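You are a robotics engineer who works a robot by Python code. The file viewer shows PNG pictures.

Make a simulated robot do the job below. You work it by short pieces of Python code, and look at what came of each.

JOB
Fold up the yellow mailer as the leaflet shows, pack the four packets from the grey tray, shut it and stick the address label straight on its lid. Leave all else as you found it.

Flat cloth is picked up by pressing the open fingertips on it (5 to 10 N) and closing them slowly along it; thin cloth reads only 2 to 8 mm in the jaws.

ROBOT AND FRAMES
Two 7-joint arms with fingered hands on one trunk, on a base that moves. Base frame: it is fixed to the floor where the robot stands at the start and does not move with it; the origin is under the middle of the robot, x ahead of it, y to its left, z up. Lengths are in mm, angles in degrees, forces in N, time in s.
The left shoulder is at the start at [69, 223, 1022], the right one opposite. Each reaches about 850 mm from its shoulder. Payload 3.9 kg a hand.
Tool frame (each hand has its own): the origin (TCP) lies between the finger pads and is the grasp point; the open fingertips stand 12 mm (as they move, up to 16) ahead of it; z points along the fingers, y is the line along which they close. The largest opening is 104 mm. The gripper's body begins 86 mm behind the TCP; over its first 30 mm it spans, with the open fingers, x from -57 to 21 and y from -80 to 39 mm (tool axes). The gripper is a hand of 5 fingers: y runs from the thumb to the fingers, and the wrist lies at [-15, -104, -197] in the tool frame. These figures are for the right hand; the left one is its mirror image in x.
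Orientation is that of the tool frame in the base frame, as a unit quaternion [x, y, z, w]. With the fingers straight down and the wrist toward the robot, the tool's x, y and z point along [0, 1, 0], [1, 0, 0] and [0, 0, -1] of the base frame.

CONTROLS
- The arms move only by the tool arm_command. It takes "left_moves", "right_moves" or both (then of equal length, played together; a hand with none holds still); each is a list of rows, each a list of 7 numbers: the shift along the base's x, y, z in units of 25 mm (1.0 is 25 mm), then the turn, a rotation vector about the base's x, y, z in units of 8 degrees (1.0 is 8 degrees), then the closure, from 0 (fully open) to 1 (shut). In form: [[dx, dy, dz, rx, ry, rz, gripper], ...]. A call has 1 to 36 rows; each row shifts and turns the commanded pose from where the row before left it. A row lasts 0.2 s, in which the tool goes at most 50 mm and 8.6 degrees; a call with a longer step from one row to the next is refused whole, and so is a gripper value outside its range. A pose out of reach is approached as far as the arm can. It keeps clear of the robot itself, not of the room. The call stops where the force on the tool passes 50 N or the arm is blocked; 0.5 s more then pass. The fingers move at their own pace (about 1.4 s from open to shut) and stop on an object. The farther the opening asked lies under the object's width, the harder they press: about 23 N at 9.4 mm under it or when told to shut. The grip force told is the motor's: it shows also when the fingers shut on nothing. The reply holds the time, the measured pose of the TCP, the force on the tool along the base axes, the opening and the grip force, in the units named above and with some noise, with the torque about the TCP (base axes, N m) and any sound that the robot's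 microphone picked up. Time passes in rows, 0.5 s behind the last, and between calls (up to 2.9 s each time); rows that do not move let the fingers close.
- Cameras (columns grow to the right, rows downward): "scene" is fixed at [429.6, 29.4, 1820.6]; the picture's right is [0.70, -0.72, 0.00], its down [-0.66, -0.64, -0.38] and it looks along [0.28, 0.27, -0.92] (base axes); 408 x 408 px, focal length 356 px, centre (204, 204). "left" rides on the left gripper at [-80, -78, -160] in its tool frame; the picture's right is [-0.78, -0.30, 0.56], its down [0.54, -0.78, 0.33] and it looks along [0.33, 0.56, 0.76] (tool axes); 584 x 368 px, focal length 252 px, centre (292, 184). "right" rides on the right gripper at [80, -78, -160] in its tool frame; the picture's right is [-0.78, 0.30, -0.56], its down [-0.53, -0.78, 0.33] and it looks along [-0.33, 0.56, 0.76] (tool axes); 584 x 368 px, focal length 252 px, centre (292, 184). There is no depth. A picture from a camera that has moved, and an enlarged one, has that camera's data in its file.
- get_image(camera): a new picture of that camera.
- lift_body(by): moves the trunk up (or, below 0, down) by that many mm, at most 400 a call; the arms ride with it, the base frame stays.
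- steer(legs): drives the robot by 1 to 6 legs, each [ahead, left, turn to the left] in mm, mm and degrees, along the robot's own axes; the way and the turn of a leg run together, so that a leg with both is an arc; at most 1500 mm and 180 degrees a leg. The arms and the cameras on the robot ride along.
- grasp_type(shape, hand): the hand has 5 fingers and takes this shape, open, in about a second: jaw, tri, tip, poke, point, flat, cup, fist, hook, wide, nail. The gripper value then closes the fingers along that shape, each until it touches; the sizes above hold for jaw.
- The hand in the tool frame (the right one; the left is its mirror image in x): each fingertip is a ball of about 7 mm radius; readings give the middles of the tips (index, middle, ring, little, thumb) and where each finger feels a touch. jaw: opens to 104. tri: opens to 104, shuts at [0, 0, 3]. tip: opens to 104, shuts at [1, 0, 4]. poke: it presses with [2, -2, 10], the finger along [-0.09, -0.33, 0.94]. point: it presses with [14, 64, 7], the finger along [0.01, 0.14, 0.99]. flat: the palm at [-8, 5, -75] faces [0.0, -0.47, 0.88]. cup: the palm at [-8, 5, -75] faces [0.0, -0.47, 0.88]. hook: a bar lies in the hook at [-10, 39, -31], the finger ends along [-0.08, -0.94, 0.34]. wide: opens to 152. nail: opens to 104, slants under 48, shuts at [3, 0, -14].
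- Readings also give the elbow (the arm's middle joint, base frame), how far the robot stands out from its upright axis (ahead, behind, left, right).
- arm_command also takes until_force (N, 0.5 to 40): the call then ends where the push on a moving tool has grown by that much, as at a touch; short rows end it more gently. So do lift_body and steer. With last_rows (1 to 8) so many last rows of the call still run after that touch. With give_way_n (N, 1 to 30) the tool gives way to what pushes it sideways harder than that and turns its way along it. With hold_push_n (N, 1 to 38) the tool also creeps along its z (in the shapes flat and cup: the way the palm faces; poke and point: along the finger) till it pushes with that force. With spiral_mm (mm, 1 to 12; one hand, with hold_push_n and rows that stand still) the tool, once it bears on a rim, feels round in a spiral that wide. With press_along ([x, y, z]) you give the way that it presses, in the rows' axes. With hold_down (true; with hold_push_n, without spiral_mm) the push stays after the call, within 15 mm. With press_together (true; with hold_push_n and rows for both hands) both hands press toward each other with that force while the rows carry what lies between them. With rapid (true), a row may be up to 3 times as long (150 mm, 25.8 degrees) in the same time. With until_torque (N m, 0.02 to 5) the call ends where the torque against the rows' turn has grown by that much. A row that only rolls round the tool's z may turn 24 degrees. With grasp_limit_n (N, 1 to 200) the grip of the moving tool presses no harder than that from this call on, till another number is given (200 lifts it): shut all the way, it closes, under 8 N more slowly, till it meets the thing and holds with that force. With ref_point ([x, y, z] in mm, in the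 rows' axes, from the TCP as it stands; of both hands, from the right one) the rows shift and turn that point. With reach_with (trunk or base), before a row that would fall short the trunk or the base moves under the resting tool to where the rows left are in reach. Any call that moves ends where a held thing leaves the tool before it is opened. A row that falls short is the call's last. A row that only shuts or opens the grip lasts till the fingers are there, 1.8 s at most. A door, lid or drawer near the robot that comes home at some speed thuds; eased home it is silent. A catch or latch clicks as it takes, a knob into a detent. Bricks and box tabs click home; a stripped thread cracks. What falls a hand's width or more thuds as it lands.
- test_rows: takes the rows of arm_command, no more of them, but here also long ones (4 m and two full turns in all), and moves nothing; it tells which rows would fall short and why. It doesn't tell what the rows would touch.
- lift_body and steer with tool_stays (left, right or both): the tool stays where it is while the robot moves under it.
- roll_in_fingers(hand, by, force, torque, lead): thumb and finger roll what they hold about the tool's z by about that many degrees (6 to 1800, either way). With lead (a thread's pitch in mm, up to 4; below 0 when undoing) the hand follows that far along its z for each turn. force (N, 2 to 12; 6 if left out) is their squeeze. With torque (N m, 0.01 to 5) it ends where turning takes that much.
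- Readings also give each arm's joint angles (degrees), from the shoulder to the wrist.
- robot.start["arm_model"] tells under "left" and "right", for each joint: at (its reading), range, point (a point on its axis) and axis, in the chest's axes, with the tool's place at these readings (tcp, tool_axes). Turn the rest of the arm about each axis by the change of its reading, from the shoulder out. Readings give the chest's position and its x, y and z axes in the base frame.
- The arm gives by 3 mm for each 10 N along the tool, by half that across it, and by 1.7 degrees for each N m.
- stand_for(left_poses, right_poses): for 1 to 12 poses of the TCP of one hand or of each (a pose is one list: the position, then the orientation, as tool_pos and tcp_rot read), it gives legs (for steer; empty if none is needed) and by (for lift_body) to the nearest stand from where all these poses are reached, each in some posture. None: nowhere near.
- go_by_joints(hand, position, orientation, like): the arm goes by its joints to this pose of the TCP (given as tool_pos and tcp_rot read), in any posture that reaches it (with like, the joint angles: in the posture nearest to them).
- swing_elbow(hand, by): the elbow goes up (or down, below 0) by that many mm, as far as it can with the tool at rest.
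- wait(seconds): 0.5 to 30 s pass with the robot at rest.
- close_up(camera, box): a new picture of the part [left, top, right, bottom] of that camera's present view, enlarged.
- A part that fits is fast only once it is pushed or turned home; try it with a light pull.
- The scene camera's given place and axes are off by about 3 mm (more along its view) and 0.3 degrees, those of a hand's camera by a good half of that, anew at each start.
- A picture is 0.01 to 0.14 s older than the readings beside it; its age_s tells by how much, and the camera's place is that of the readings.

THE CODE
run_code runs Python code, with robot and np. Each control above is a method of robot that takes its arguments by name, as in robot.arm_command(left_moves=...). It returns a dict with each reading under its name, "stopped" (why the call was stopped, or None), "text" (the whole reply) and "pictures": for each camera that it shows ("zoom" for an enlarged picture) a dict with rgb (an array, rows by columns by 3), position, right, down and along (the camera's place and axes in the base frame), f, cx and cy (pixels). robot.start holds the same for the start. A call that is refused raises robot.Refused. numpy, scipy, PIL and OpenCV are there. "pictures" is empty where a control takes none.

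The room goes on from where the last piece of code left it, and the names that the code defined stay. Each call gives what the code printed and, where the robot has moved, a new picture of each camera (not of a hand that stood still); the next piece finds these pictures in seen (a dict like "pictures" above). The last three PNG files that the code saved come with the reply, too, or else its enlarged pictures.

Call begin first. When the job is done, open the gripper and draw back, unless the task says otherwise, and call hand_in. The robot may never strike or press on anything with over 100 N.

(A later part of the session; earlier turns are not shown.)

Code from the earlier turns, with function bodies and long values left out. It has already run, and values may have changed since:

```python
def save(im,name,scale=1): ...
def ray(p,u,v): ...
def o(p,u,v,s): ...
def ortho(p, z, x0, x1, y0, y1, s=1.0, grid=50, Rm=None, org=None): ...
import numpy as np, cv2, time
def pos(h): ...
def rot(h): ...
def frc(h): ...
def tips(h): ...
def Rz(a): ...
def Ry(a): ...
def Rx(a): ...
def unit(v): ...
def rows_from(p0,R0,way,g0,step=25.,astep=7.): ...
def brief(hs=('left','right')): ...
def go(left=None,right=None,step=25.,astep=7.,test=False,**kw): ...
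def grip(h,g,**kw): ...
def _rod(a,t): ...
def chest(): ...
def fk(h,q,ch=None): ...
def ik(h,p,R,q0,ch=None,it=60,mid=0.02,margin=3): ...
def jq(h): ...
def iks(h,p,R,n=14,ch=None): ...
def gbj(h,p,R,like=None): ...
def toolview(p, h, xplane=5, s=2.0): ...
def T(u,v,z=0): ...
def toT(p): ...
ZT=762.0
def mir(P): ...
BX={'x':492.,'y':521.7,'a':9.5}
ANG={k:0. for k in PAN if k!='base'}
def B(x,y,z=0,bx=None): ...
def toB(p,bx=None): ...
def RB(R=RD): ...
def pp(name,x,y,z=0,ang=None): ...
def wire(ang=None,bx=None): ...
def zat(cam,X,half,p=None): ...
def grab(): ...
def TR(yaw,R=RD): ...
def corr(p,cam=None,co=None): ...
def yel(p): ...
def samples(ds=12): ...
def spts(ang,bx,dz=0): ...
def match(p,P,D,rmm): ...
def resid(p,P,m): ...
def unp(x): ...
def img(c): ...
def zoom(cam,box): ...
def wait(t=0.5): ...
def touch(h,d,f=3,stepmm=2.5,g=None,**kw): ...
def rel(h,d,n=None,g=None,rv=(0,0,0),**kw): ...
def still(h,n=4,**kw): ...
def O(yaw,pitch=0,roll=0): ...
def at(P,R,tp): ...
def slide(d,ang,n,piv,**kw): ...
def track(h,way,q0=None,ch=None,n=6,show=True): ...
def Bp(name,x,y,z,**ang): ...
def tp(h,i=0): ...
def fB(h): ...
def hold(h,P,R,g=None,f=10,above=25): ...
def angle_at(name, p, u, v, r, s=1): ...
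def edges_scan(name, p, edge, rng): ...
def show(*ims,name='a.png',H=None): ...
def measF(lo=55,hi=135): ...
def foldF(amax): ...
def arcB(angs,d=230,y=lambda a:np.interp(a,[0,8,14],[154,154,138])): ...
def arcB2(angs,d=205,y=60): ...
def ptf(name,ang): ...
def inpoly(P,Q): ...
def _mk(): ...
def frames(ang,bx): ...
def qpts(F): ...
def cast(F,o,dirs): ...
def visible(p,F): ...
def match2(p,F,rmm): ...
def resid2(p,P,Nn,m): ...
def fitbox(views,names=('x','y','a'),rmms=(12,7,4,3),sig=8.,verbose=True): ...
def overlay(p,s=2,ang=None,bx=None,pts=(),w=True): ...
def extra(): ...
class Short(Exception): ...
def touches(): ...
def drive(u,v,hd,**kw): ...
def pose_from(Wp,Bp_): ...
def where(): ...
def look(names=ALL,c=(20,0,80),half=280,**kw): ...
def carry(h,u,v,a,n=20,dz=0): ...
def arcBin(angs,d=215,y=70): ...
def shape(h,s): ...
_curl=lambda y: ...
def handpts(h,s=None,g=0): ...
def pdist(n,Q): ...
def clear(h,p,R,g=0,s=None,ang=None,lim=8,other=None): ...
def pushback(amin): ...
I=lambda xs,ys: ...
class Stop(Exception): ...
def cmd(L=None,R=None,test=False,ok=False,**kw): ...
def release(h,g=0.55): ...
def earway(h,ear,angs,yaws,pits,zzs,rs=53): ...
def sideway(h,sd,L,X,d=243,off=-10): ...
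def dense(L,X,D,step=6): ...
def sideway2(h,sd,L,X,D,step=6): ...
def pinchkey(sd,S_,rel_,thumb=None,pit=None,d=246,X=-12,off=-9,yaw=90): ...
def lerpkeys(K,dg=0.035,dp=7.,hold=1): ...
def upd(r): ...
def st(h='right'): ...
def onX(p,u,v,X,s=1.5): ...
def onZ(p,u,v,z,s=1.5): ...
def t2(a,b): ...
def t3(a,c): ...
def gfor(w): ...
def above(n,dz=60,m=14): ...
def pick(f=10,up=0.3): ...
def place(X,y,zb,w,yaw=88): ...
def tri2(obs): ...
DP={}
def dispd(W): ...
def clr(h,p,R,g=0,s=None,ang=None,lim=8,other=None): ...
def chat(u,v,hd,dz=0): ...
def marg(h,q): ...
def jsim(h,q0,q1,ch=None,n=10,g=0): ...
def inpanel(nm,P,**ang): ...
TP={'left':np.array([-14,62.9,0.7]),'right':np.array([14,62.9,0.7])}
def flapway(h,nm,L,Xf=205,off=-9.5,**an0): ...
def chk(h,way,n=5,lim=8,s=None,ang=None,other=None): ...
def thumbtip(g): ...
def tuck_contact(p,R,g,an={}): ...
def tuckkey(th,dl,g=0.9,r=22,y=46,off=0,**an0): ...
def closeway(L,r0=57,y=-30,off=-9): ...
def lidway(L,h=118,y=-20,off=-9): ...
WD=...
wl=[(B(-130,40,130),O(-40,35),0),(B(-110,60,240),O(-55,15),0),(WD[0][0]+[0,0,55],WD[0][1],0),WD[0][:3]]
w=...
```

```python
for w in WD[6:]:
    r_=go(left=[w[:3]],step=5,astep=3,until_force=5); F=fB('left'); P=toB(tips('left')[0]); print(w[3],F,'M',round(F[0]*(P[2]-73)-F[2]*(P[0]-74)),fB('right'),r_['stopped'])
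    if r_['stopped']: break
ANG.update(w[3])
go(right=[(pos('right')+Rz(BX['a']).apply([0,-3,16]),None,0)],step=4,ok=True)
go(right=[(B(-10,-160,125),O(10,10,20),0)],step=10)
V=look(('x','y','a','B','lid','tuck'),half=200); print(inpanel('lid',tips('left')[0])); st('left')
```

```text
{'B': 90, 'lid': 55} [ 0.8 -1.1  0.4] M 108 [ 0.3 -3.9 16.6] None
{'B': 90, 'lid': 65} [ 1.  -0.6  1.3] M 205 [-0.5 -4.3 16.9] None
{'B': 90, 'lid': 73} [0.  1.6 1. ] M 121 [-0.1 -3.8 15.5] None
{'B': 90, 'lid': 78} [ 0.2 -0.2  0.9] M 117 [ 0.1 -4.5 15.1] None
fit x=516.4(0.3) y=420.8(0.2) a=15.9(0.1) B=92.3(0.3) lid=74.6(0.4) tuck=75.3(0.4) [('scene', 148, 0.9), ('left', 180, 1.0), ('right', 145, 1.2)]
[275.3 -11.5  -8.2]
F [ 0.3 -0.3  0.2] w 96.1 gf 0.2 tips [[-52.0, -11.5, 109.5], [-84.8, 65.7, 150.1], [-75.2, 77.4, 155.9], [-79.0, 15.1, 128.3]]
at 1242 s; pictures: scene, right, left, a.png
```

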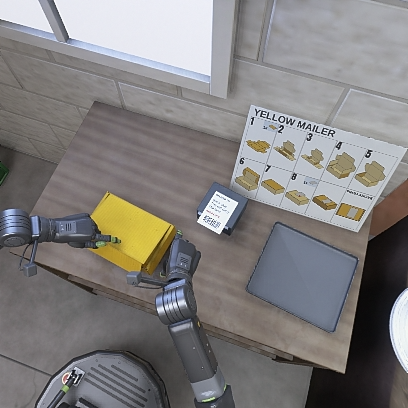

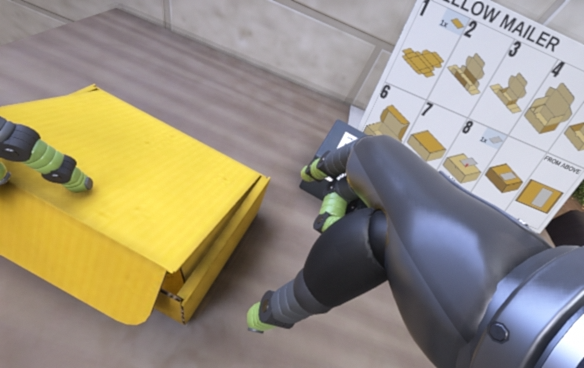

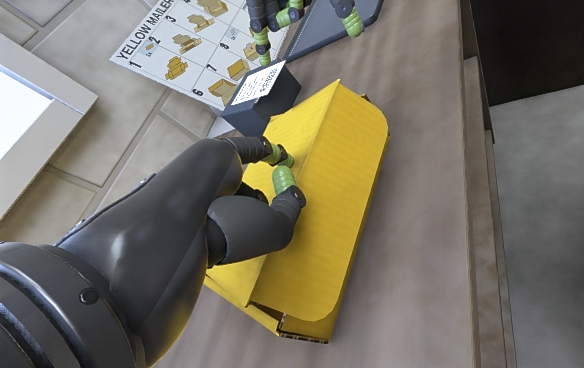

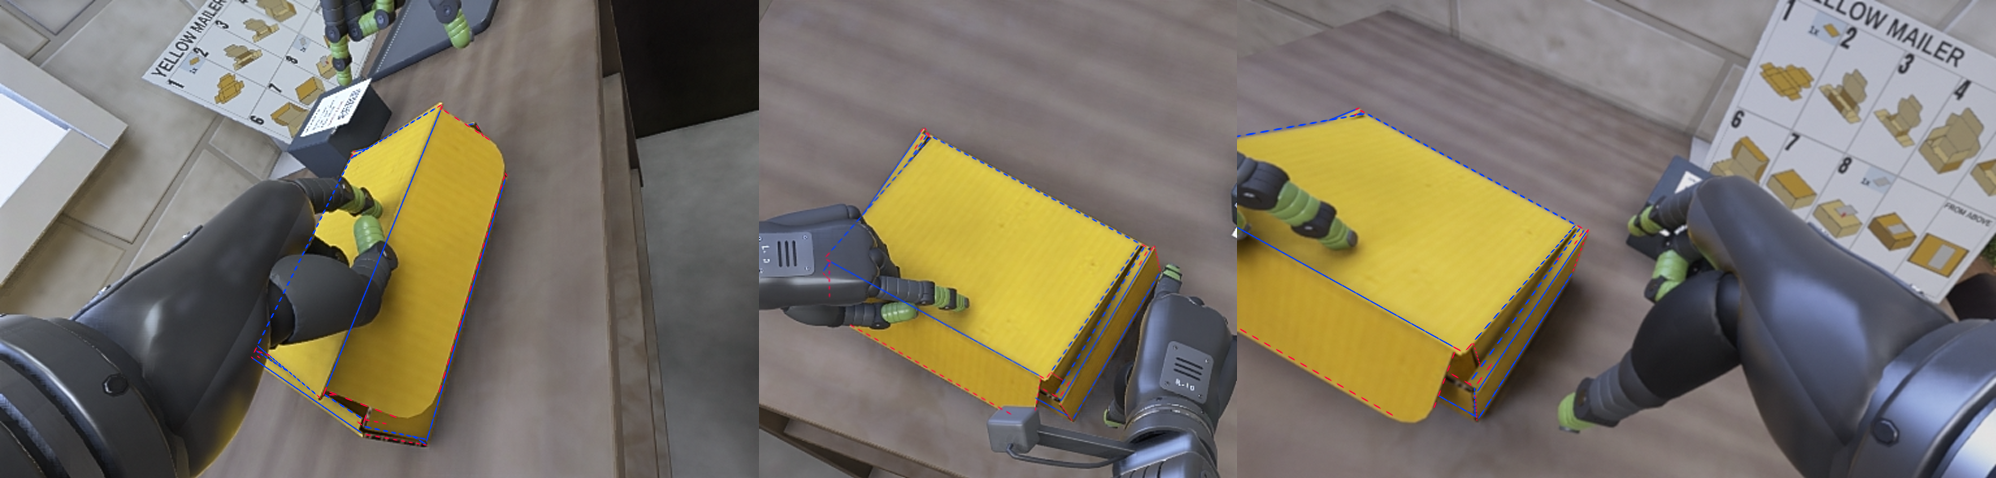

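```python
WU=lidway([(90,160,-52,12),(90,148,-55,8),(90,136,-55,5),(90,126,-55,5)],h=129,y=-10)
go(left=[w[:3] for w in WU]+[(B(-90,70,200),O(-50,20),0)],step=8)
ANG.update(B=89,lid=53)
V=[zat('scene',B(0,0,80),200),img('left'),img('right')]
fitbox(V,('lid',),rmms=(25,15,8,4)); fitbox(V,('x','y','a','B','lid','tuck','DL','DR'))
show(overlay(V[1],1.3),overlay(V[0],1.3),overlay(V[2],1.3))
```

```text
fit lid=63.4(0.3) [('scene', 159, 1.8), ('left', 213, 2.0), ('right', 149, 2.3)]
fit x=514.4(0.3) y=419.9(0.2) a=16.2(0.1) B=90.9(0.3) lid=59.1(0.4) tuck=77.0(0.6) DL=98.8(4.5) DR=106.9(13.7) [('scene', 160, 0.6), ('left', 227, 1.2), ('right', 146, 0.7)]
at 1248 s; pictures: scene, left, a.png
```

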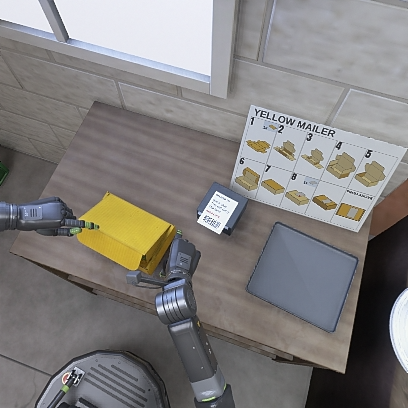

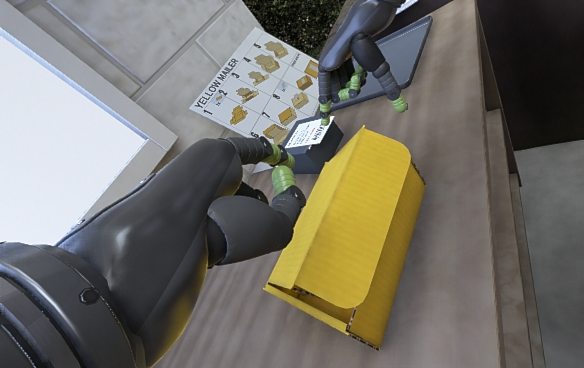

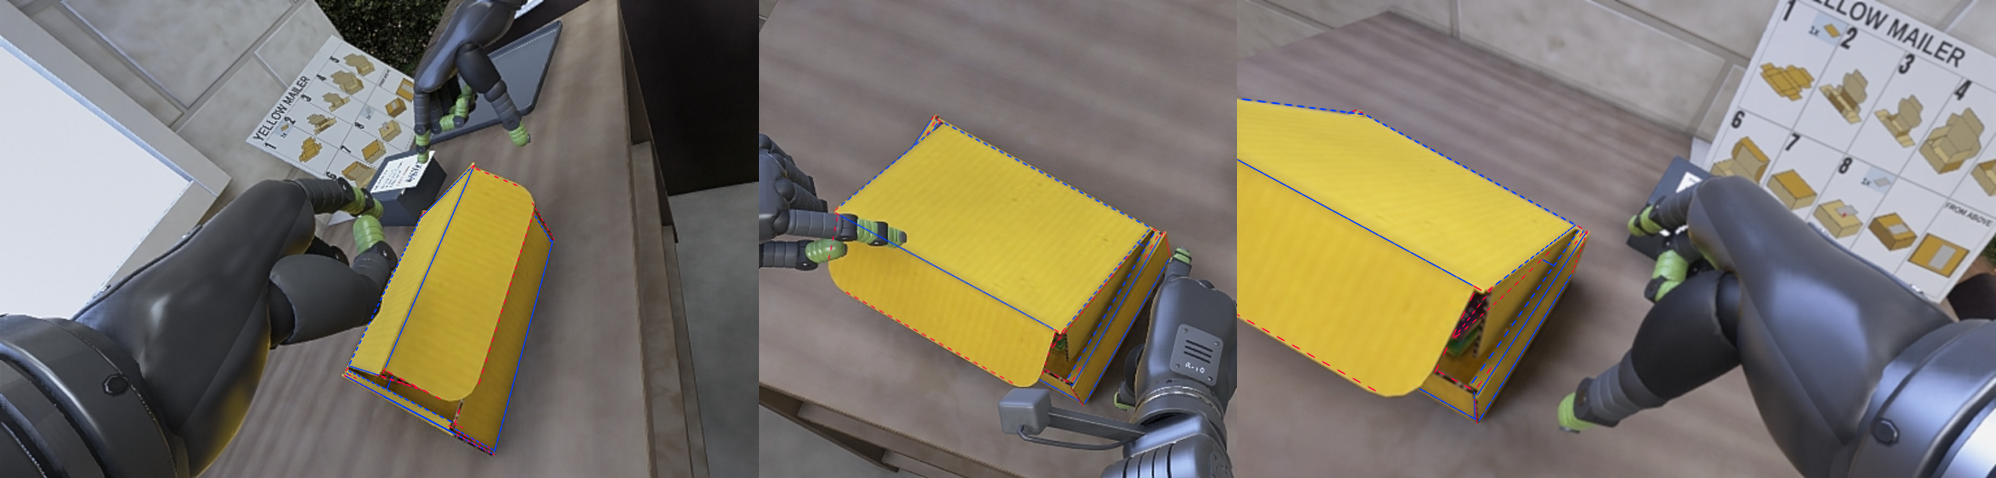

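```python
ANG.update(DR=91,DL=100)
RH=O(-1.0,0,20); HW=(at(B(-1,-113.8,80),RH,[0,0,2]),RH,0)
print(clr('right',*HW))
LE=[(90,150,72,-38,40),(90,150,78,-38,40),(89,149,88,-38,42),(88,148,97,-37,44),(87,149,103,-36,45),(87,154,103,-36,45),(87,160,101,-35,45),(87,163,99,-35,45)]
WE=closeway(LE,r0=44,y=-30,off=-8.5)
for w in WE: print(toB(w[0]).round(),w[3],round(w[4]),pp('tuck',357,0,0,w[3]).round(),clr('left',*w[:3],ang=w[3],other=HW))
wl=[(B(-140,40,150),O(-40,35),0),(WE[0][0]+Rz(BX['a']).apply([-12,0,12]),WE[0][1],0)]
chk('left',wl,lim=10,other=HW); track('left',wl+WE[::2])
go(left=wl,right=[(HW[0]+Rz(BX['a']).apply([0,-10,20]),RH,0),(HW[0]+[0,0,6],RH,0)],step=12); st('right')
q=zat('right',B(0,-112,73),75); 
save(overlay(q,1.6,pts=[np.r_[t[:2],ZT+73] for t in tips('right')[[0,4]]],w=False),'b1.png')
```

```text
DR/thumb3:-1 MR/thumb3:-1 IR/thumb3:0 MR/index3:0 SR/index3:0 SR/thumb3:0
[-119.   11.   81.] {'B': 90, 'lid': 60, 'tuck': 72} 44 [-100.    0.  100.] tuck/index3:0
[-116.   11.   78.] {'B': 90, 'lid': 60, 'tuck': 78} 43 [-95.   0.  95.] tuck/index3:0
[-107.   10.   74.] {'B': 89, 'lid': 60, 'tuck': 88} 42 [-84.   0.  91.] tuck/index3:0
[-99.   9.  72.] {'B': 88, 'lid': 60, 'tuck': 97} 41 [-73.   0.  89.] tuck/index3:0
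[-94.   8.  67.] {'B': 87, 'lid': 62, 'tuck': 103} 41 [-66.   0.  84.] tuck/index3:-1
[-97.   8.  55.] {'B': 87, 'lid': 67, 'tuck': 103} 40 [-66.   0.  71.] tuck/index3:-1 tuck/index2:8
[-101.    7.   40.] {'B': 87, 'lid': 73, 'tuck': 101} 39 [-68.   0.  56.] tuck/index3:-1 F/index3:7 tuck/index2:7
[-103.    7.   33.] {'B': 87, 'lid': 76, 'tuck': 99} 39 [-69.   0.  49.] tuck/index3:-1 F/index3:-1 tuck/index2:7
  left [-140.   40.  150.] []
  left [-131.   11.   93.] []
   ([31, 63, -37, 129, 45, -29, 22], np.float64(0.0), 973)
   ([20, 51, -36, 124, 27, -23, 24], np.float64(0.0), 907)
   ([22, 50, -38, 120, 27, -21, 23], np.float64(0.0), 905)
   ([22, 49, -39, 117, 27, -17, 22], np.float64(0.0), 900)
   ([19, 44, -36, 114, 22, -14, 22], np.float64(0.0), 880)
   ([15, 42, -35, 112, 18, -12, 21], np.float64(0.0), 867)
F [-0.1  0.4  0. ] w 98.4 gf 0.0 tips [[58.7, -115.5, 84.9], [-4.8, -139.6, 128.0], [-7.9, -156.5, 129.1], [-58.4, -113.1, 84.5]]
at 1251 s; pictures: scene, right, left, b1.png
```

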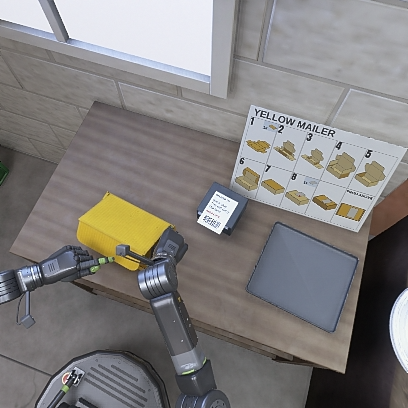

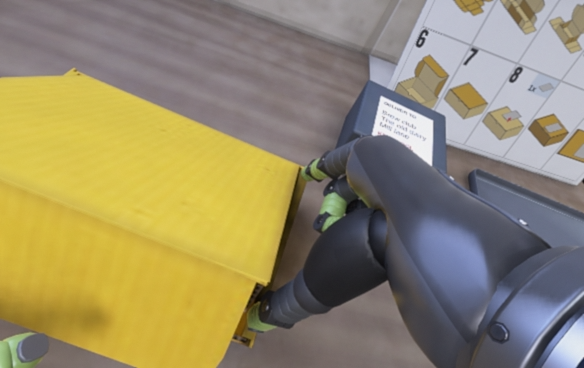

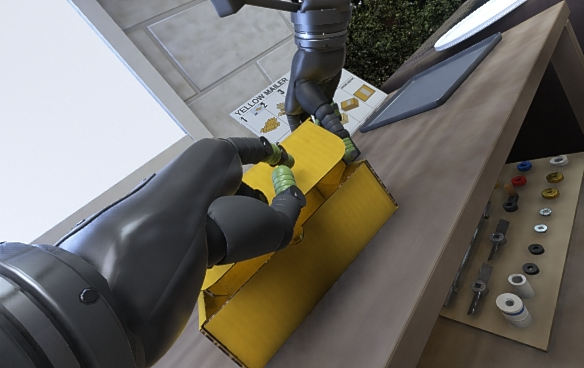

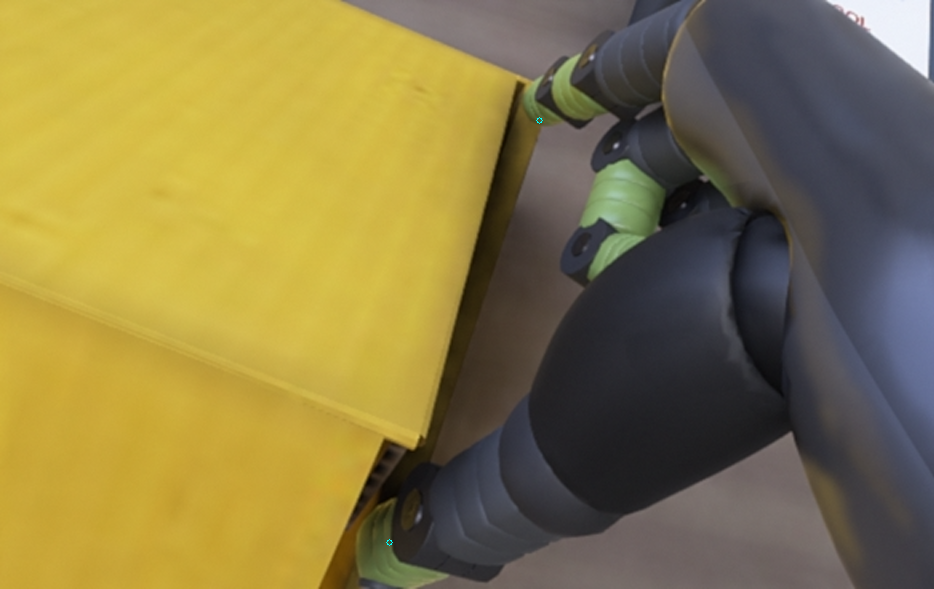

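```python
rel('right',Rz(BX['a']).apply([-4,0,0]),n=2,rv=(0,0,1.1))
touch('right',[0,0,-12],3,stepmm=2)
still('right',4,hold_push_n=13,hold_down=True,press_along=[float(x) for x in unit(Rz(BX['a']).apply([0,-0.08,-1]))]); st('right')
for w in WE[:5]:
    r_=go(left=[w[:3]],step=4,astep=3,until_force=7); print(w[3],fB('left'),fB('right'),r_['stopped'])
    if r_['stopped']: break
ANG.update(w[3])
V=[zat('scene',B(0,0,80),200),img('left'),img('right')]
fitbox(V,('x','y','a','B','lid','tuck','F')); print(inpanel('tuck',tips('left')[0]),pp('tuck',357,0,0),pp('F',-145,0,0)); st('right')
show(overlay(V[1],1.3),overlay(V[0],1.3),overlay(V[2],1.3)); q=zat('left',B(-70,-30,75),60); save(overlay(q,1.6,w=False),'b1.png')
```

```text
F [ 0.4  0.2 11.6] w 88.9 gf 0.1 tips [[55.0, -114.4, 76.6], [-8.8, -140.9, 120.8], [-11.5, -157.9, 121.8], [-63.2, -114.7, 78.4]]
{'B': 90, 'lid': 60, 'tuck': 72} [ 0.8 -1.2 -0.2] [ 0.6 -0.7 14.1] None
{'B': 90, 'lid': 60, 'tuck': 78} [-1.3  0.2  0.4] [ 3.  -0.7 13.4] None
{'B': 89, 'lid': 60, 'tuck': 88} [-1.3 -0.  -0.2] [ 1.5 -1.2 13.1] None
{'B': 88, 'lid': 60, 'tuck': 97} [-3.3  0.9  1.1] [ 1.5 -1.5 12.3] None
{'B': 87, 'lid': 62, 'tuck': 103} [-4.5 -1.   1. ] [ 1.1 -0.7 12.6] None
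fit x=515.2(0.4) y=420.2(0.3) a=15.9(0.2) B=89.1(0.4) lid=59.9(0.5) tuck=107.3(2.0) F=89.8(1.0) [('scene', 142, 1.3), ('left', 79, 1.1), ('right', 90, 1.3)]
[328.5 -31.3 -11.2] [-63.8   0.   82.5] [-74.2   0.   70.5]
F [ 1.1 -0.7 12.6] w 88.1 gf 0.2 tips [[48.9, -115.3, 77.0], [-9.1, -142.5, 121.7], [-11.8, -159.6, 122.7], [-61.3, -118.0, 78.7]]
at 1265 s; pictures: scene, right, left, a.png, b1.png
```

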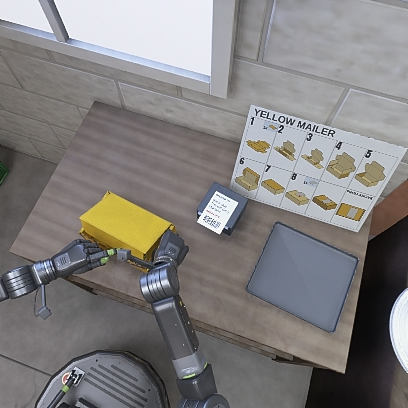

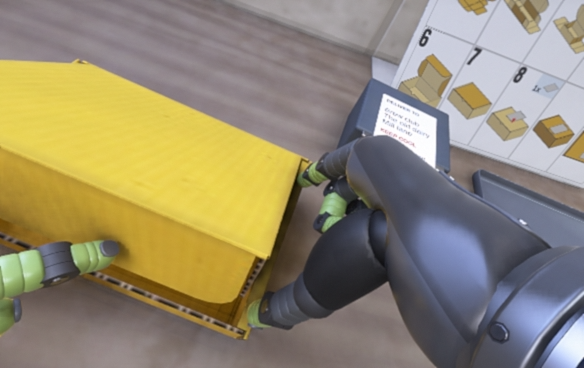

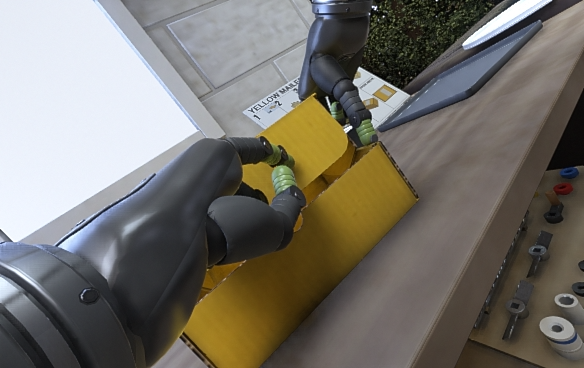

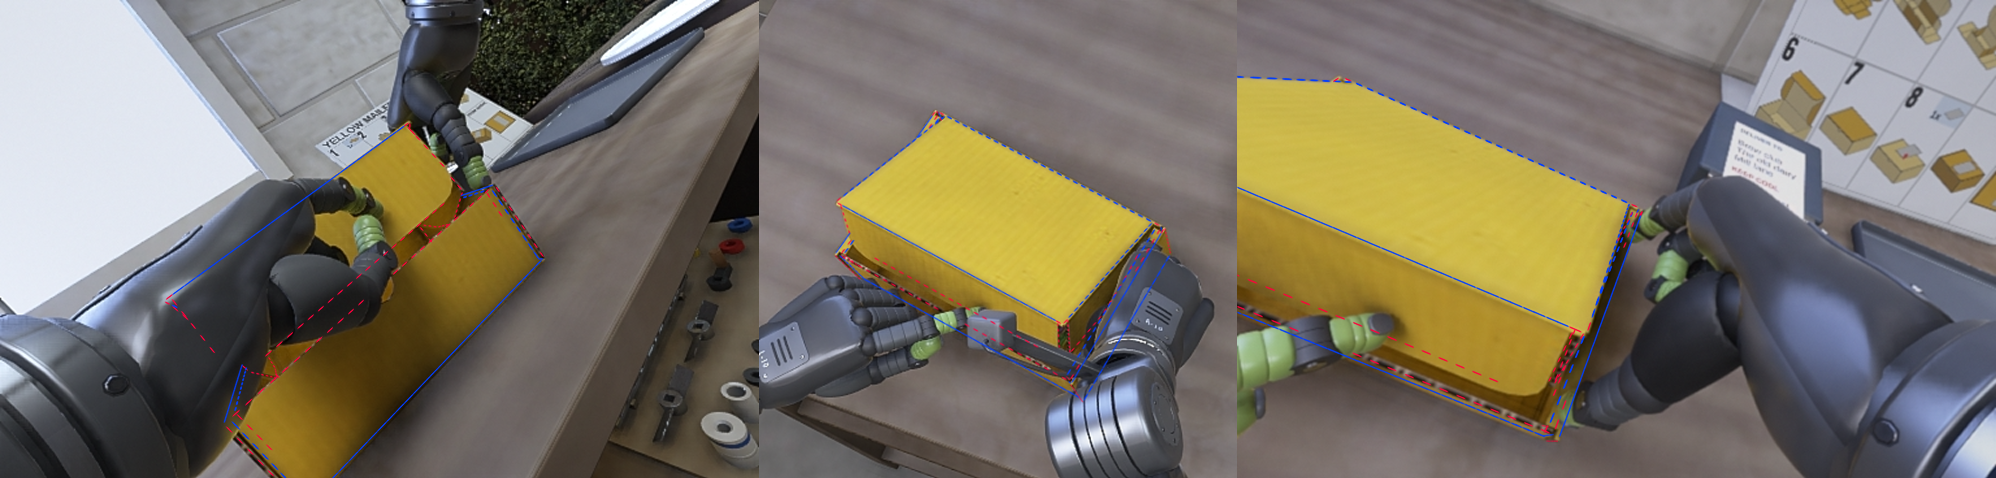

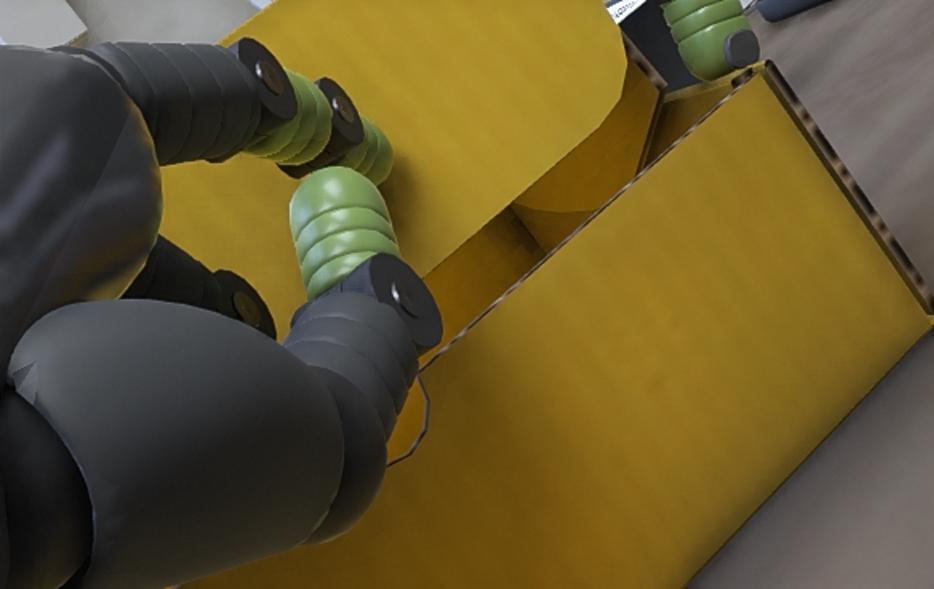

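```python
def edge3(o1,o2,y):
    A=[];b=[]
    for p,(u1,v1),(u2,v2),s_ in (o1,o2):
        o,d1=ray(p,u1/s_,v1/s_);o,d2=ray(p,u2/s_,v2/s_); n=unit(np.cross(d1,d2)); n=Rz(-BX['a']).apply(n); A.append(n);b.append(n@toB(o))
    A.append([0,1,0]);b.append(y); return np.linalg.solve(np.array(A),np.array(b)).round(1)
for y in (-80,-40):
    print('tuck',edge3((V[2],(163,352),(263,391),1.3),(q,(425,277),(595,130),1.6),y),'wall',edge3((V[2],(143,366),(305,429),1.3),(q,(450,343),(760,70),1.6),y))
c=cv2.resize(V[2]['rgb'][220:368,60:300],None,fx=5,fy=5,interpolation=cv2.INTER_CUBIC); save(c,'b1.png')
```

```text
tuck [-67.  -80.   83.1] wall [-74.2 -80.   70.8]
tuck [-67.6 -40.   83. ] wall [-74.7 -40.   71. ]
at 1265 s; pictures: b1.png
```

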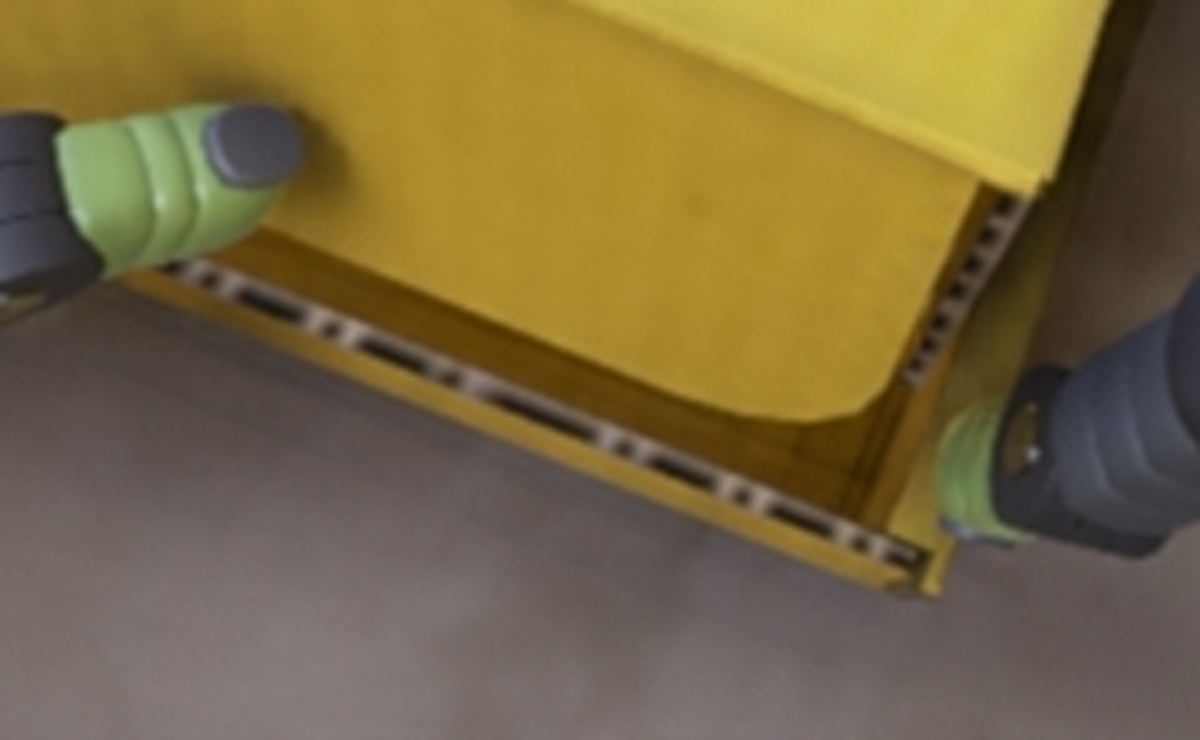

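```python
r_=go(left=[WE[5][:3],WE[6][:3],((WE[6][0]+WE[7][0])/2,WE[7][1],0)],step=4,astep=3,until_force=5); print(fB('left'),fB('right'),r_['stopped']); st('left'); st('right')
ANG.update(B=88,lid=73,tuck=100)
V=[zat('scene',B(0,0,80),200),img('left'),img('right')]
fitbox(V,('x','y','a','B','lid'))
show(overlay(V[1],1.3),overlay(V[0],1.3),overlay(V[2],1.3))
```

```text
[-2.3 -0.3  0.4] [ 0.1 -2.2 13.4] None
F [-2.3 -0.3  0.4] w 96.1 gf 0.1 tips [[-72.8, -28.9, 78.8], [-133.8, 41.0, 71.4], [-129.9, 56.4, 74.8], [-110.5, -9.1, 76.0]]
F [ 0.1 -2.2 13.4] w 87.8 gf 0.1 tips [[47.8, -115.0, 77.5], [-9.2, -142.6, 121.7], [-11.8, -159.6, 122.7], [-61.2, -117.7, 78.8]]
fit x=515.3(0.3) y=420.4(0.3) a=16.1(0.2) B=88.2(0.4) lid=72.2(0.4) [('scene', 151, 1.1), ('left', 77, 1.0), ('right', 82, 1.4)]
at 1270 s; pictures: scene, right, left, a.png
```

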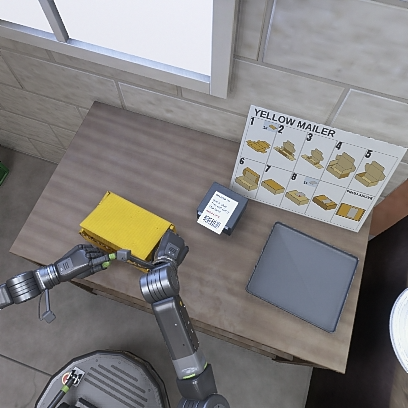

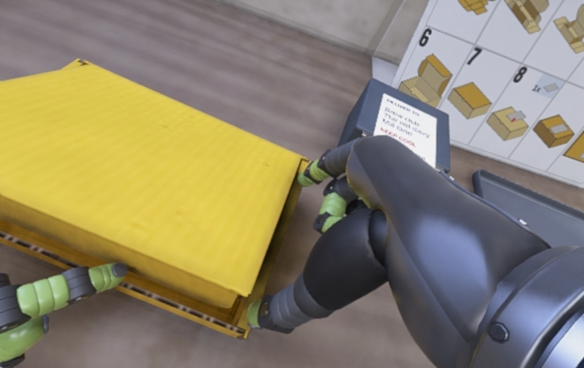

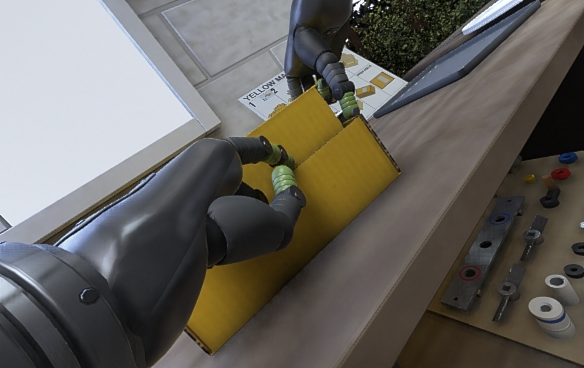

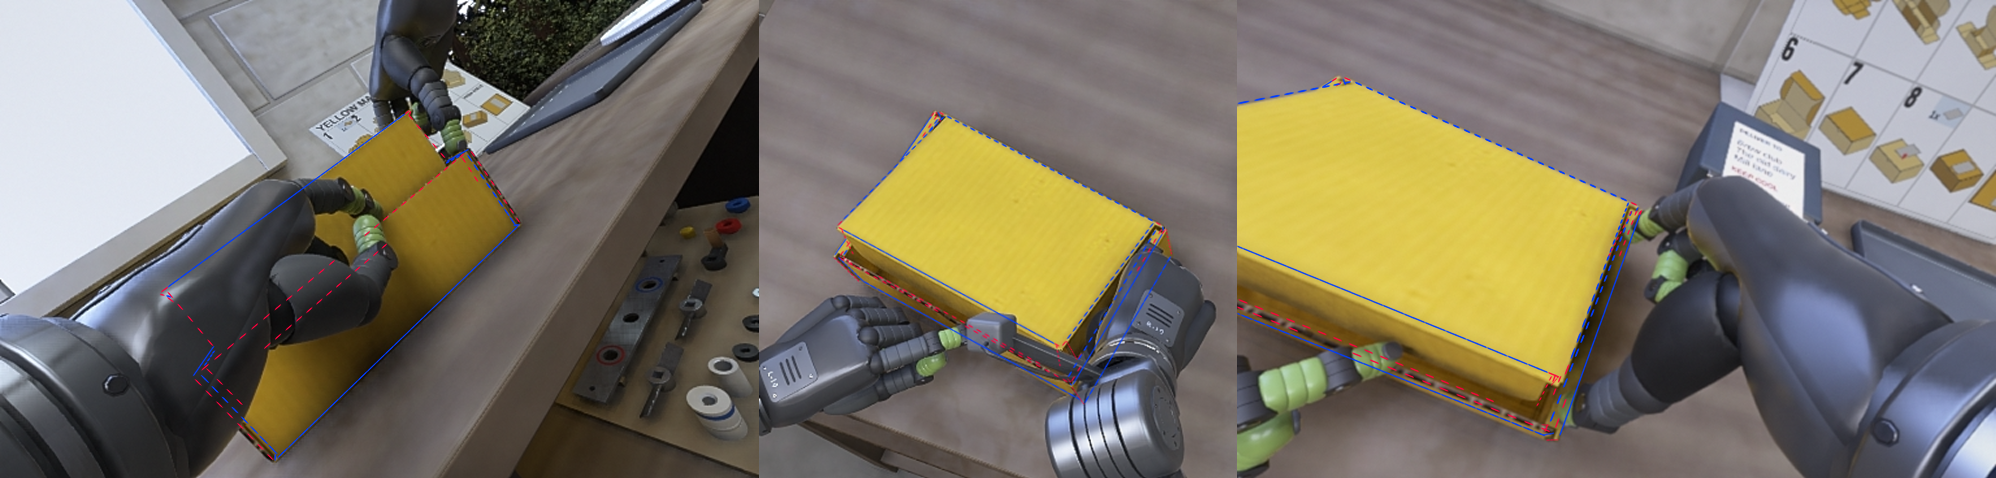

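```python
RBa=lambda v: Rz(BX['a']).apply(v)
go(left=[(pos('left')+RBa([-12,0,1]),None,0,4),(pos('left')+RBa([-30,0,25]),None,0,3),(B(-115,45,140),O(-45,15),0,6)])
go(right=[(pos('right')+RBa([0,-6,16]),None,0)],step=4,ok=True)
go(right=[(B(-20,-175,130),O(15,15,15),0)],step=10)
V=[zat('scene',B(0,0,80),200),img('left'),img('right')]
fitbox(V,('x','y','a','B','lid','F'))
show(overlay(V[1],1.3),overlay(V[0],1.3),overlay(V[2],1.3))
```

```text
fit x=515.3(0.2) y=420.9(0.2) a=15.8(0.1) B=88.5(0.3) lid=71.7(0.4) F=90.9(0.3) [('scene', 186, 0.8), ('left', 184, 1.7), ('right', 185, 1.1)]
at 1280 s; pictures: scene, right, left, a.png
```

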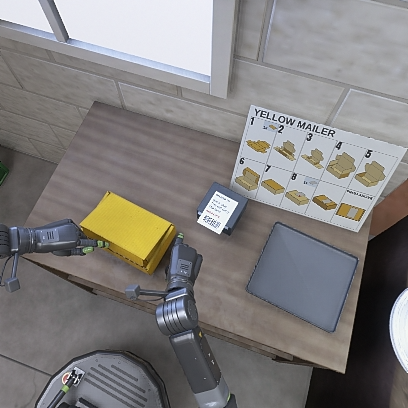

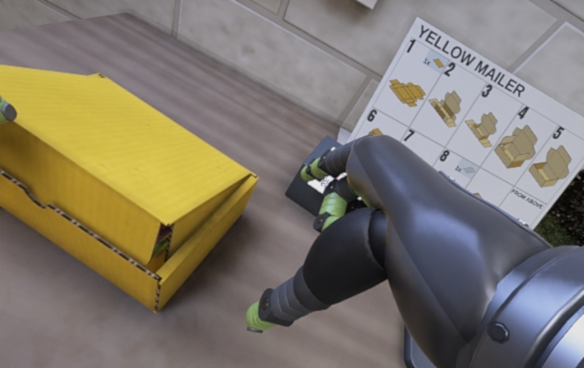

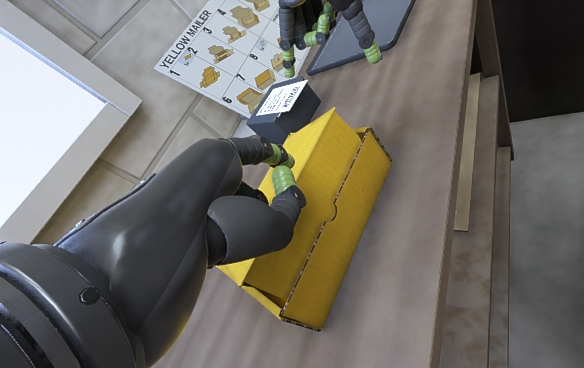

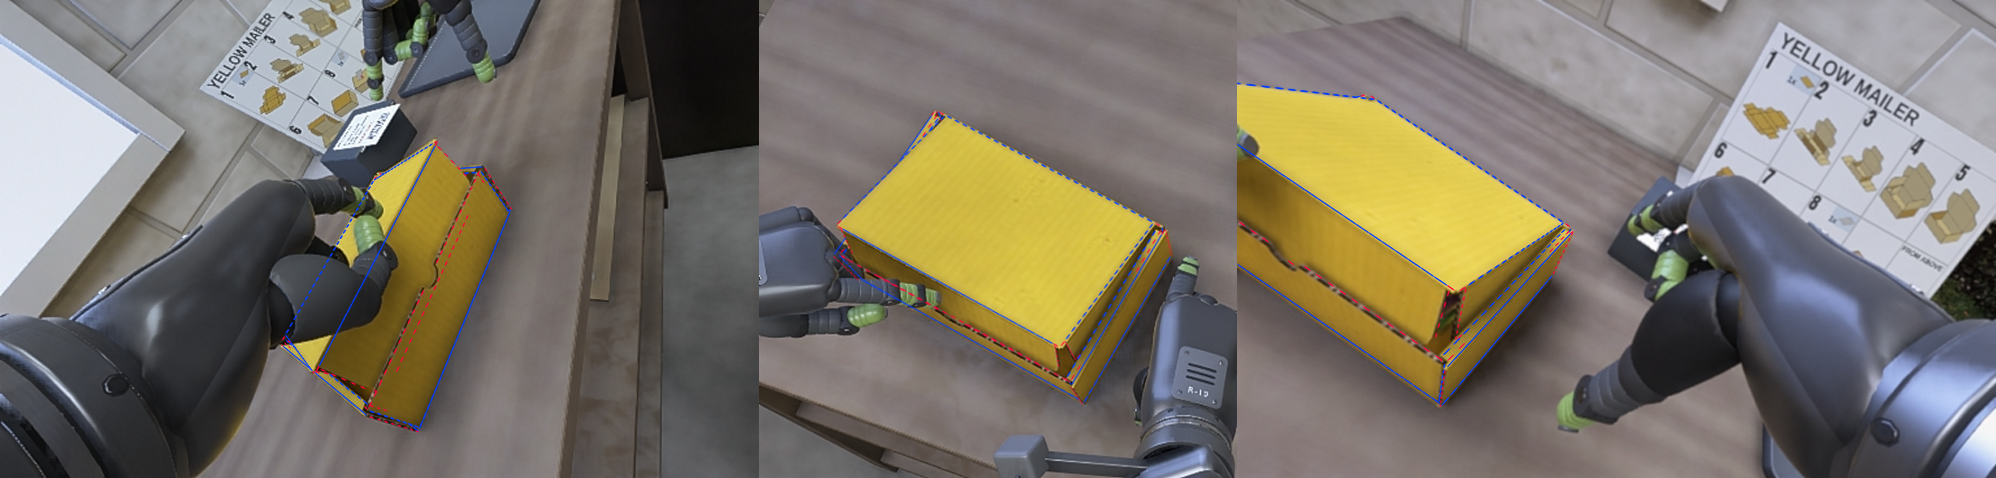

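```python
WP=lidway([(88.5,152,-45,8),(88.5,160,-45,8),(89,166,-45,8),(89,172,-45,8),(89,177,-45,8),(89,180,-45,8),(89,183,-45,8)],h=128,y=0,off=-8.5)
wl=[(B(-100,45,175),O(-45,10),0),WP[0][:3]]
chk('left',wl); 
for w in WP[::3]: print(clr('left',*w[:3],ang=w[3]))
go(left=wl,step=12)
for w in WP[1:]:
    r_=go(left=[w[:3]],step=2.5,astep=3,until_force=6); print(w[3],fB('left'),toB(tips('left')[0]).round(1),r_['stopped'])
    if r_['stopped']: break
```

```text
left [-100.   45.  175.] []
  left [-67.  54. 132.] []
lid/index3:1
lid/index3:1
lid/index3:0
{'B': 88.5, 'lid': 71.5} [-0.2 -0.4 -0.2] [-41.8   1.5 123.9] None
{'B': 89, 'lid': 77} [ 0.8 -0.2  1.3] [-47.5  -2.  113.5] None
{'B': 89, 'lid': 83} [ 0.1 -0.3  1.6] [-49.6   1.5  99.9] None
{'B': 89, 'lid': 88} [ 0.4 -0.7  0.7] [-51.    3.5  84.9] None
{'B': 89, 'lid': 91} [-0.1 -0.2  0.9] [-53.7  -0.1  80.9] None
{'B': 89, 'lid': 94} [-1.2  0.1  1.5] [-51.9   0.3  75.8] None
at 1294 s; pictures: scene, left
```

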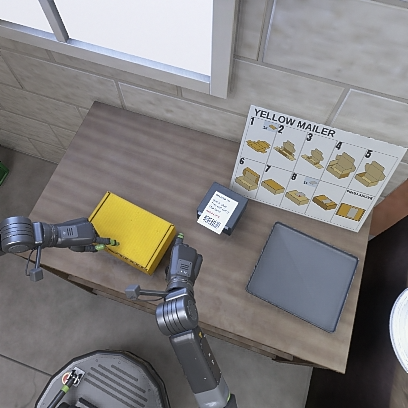

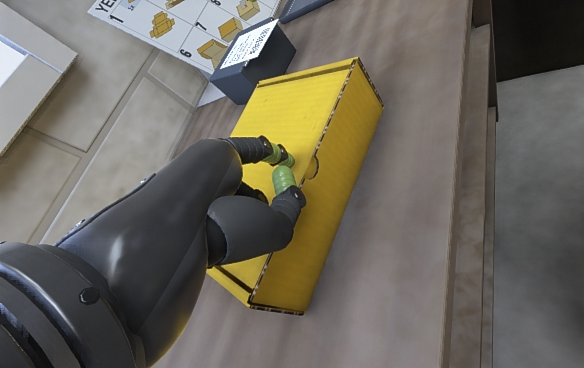

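```python
r_=touch('left',[0,0,-5],3,stepmm=1); st('left'); print(r_['stopped'])
go(left=[(pos('left')+[0,0,15],None,0,5),(B(-110,70,150),O(-45,15),0,6)])
ANG.update(B=89,lid=90,tuck=89)
V=[zat('scene',B(0,0,80),200),img('left'),img('right')]
fitbox(V,('x','y','a','F'))
show(overlay(V[1],1.3),overlay(V[0],1.3),overlay(V[2],1.3))
q1=zat('right',B(-60,-90,70),45); q2=zat('left',B(-65,-70,70),50); show(overlay(q1,1.5,w=False),overlay(q2,1.5,w=False),name='b1.png')
```

```text
F [0.1 1.4 2.8] w 0.0 gf 0.1 tips [[-52.5, 0.7, 73.5], [-90.3, 72.2, 120.8], [-81.5, 84.5, 126.7], [-81.1, 23.3, 96.4]]
None
fit x=514.1(0.2) y=420.2(0.2) a=15.9(0.1) F=90.6(0.3) [('scene', 194, 0.9), ('left', 164, 1.1), ('right', 178, 1.1)]
at 1304 s; pictures: scene, left, a.png, b1.png
```

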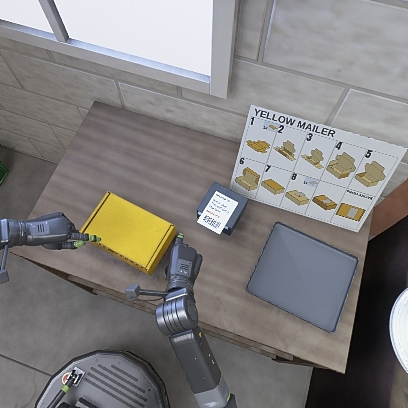

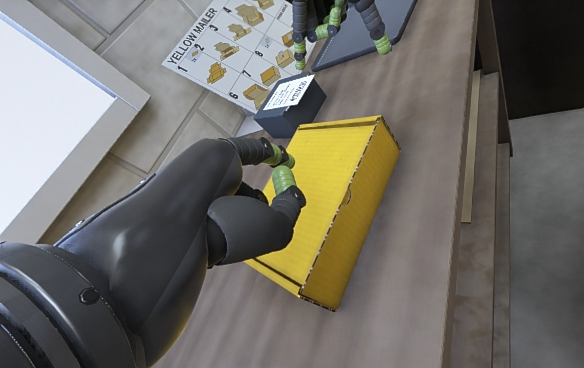

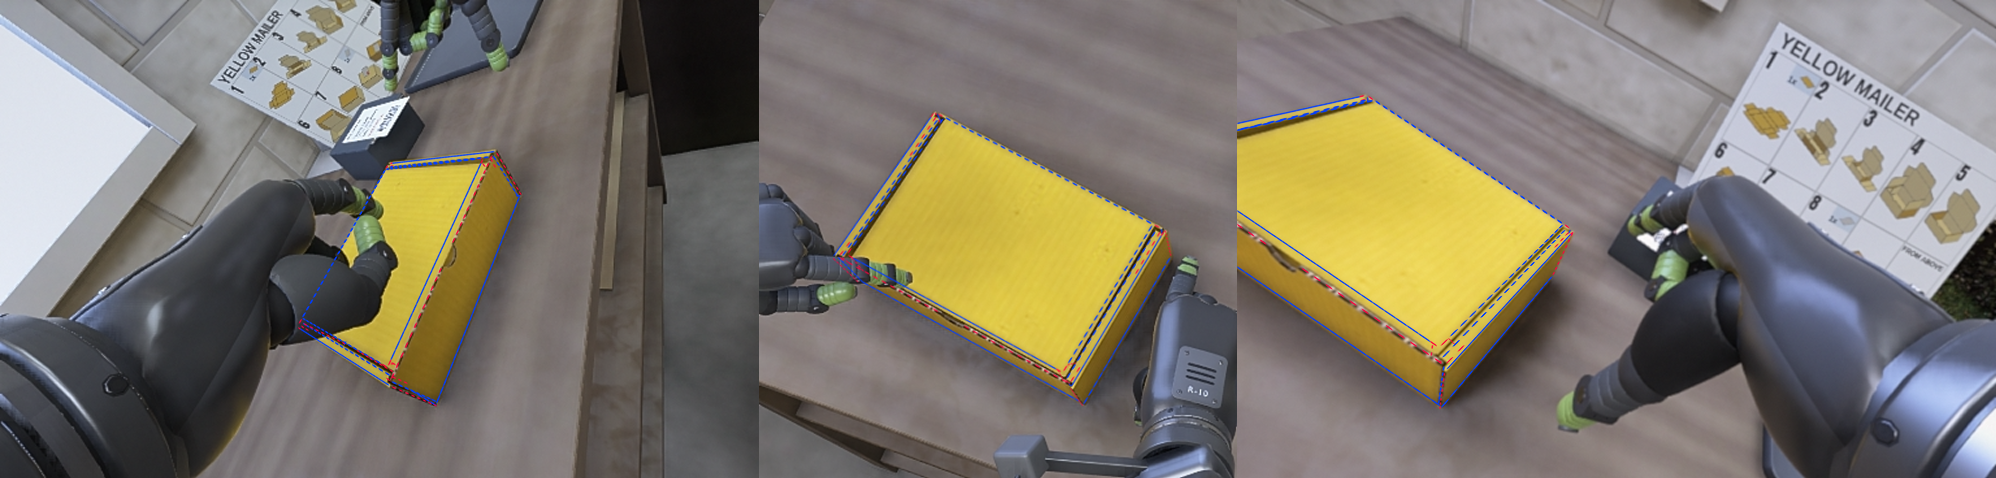

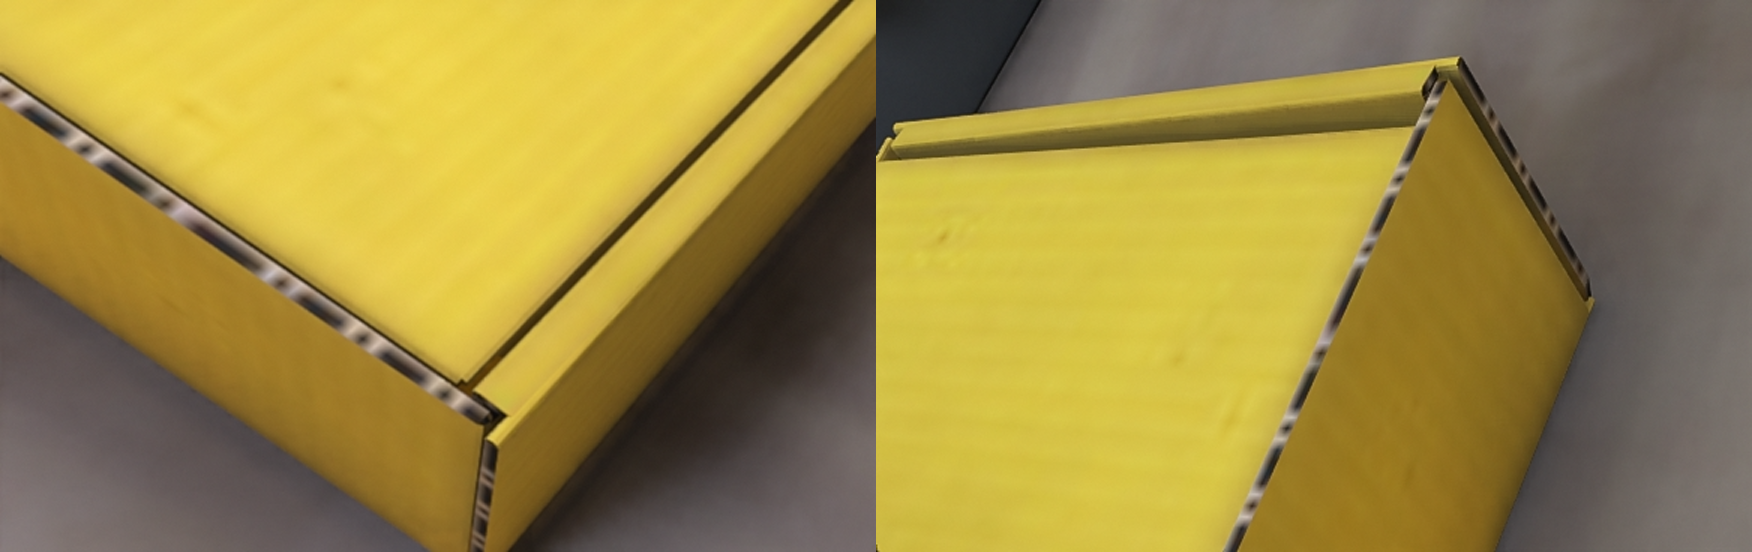

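```python
ANG.update(B=89,lid=93.5,tuck=87)
wr=[(B(0,-260,140),O(25,40,0),0.9),(B(70,-275,112),O(35,62),0.9)]
chk('right',wr,lim=25); track('right',wr)
go(right=wr,step=15)
q1=zat('right',DP['LFL']/2+DP['LFR']/2+RBa([30,0,0]),55); save(overlay(q1,2,w=False),'b1.png')
```

```text
right [   0. -260.  140.] []
  right [  70. -275.  112.] []
   ([40, 45, -41, 109, 20, -33, 37], np.float64(0.0), 923)
   ([44, 40, -48, 77, 21, 17, 32], np.float64(0.0), 915)
at 1309 s; pictures: scene, right, b1.png
```

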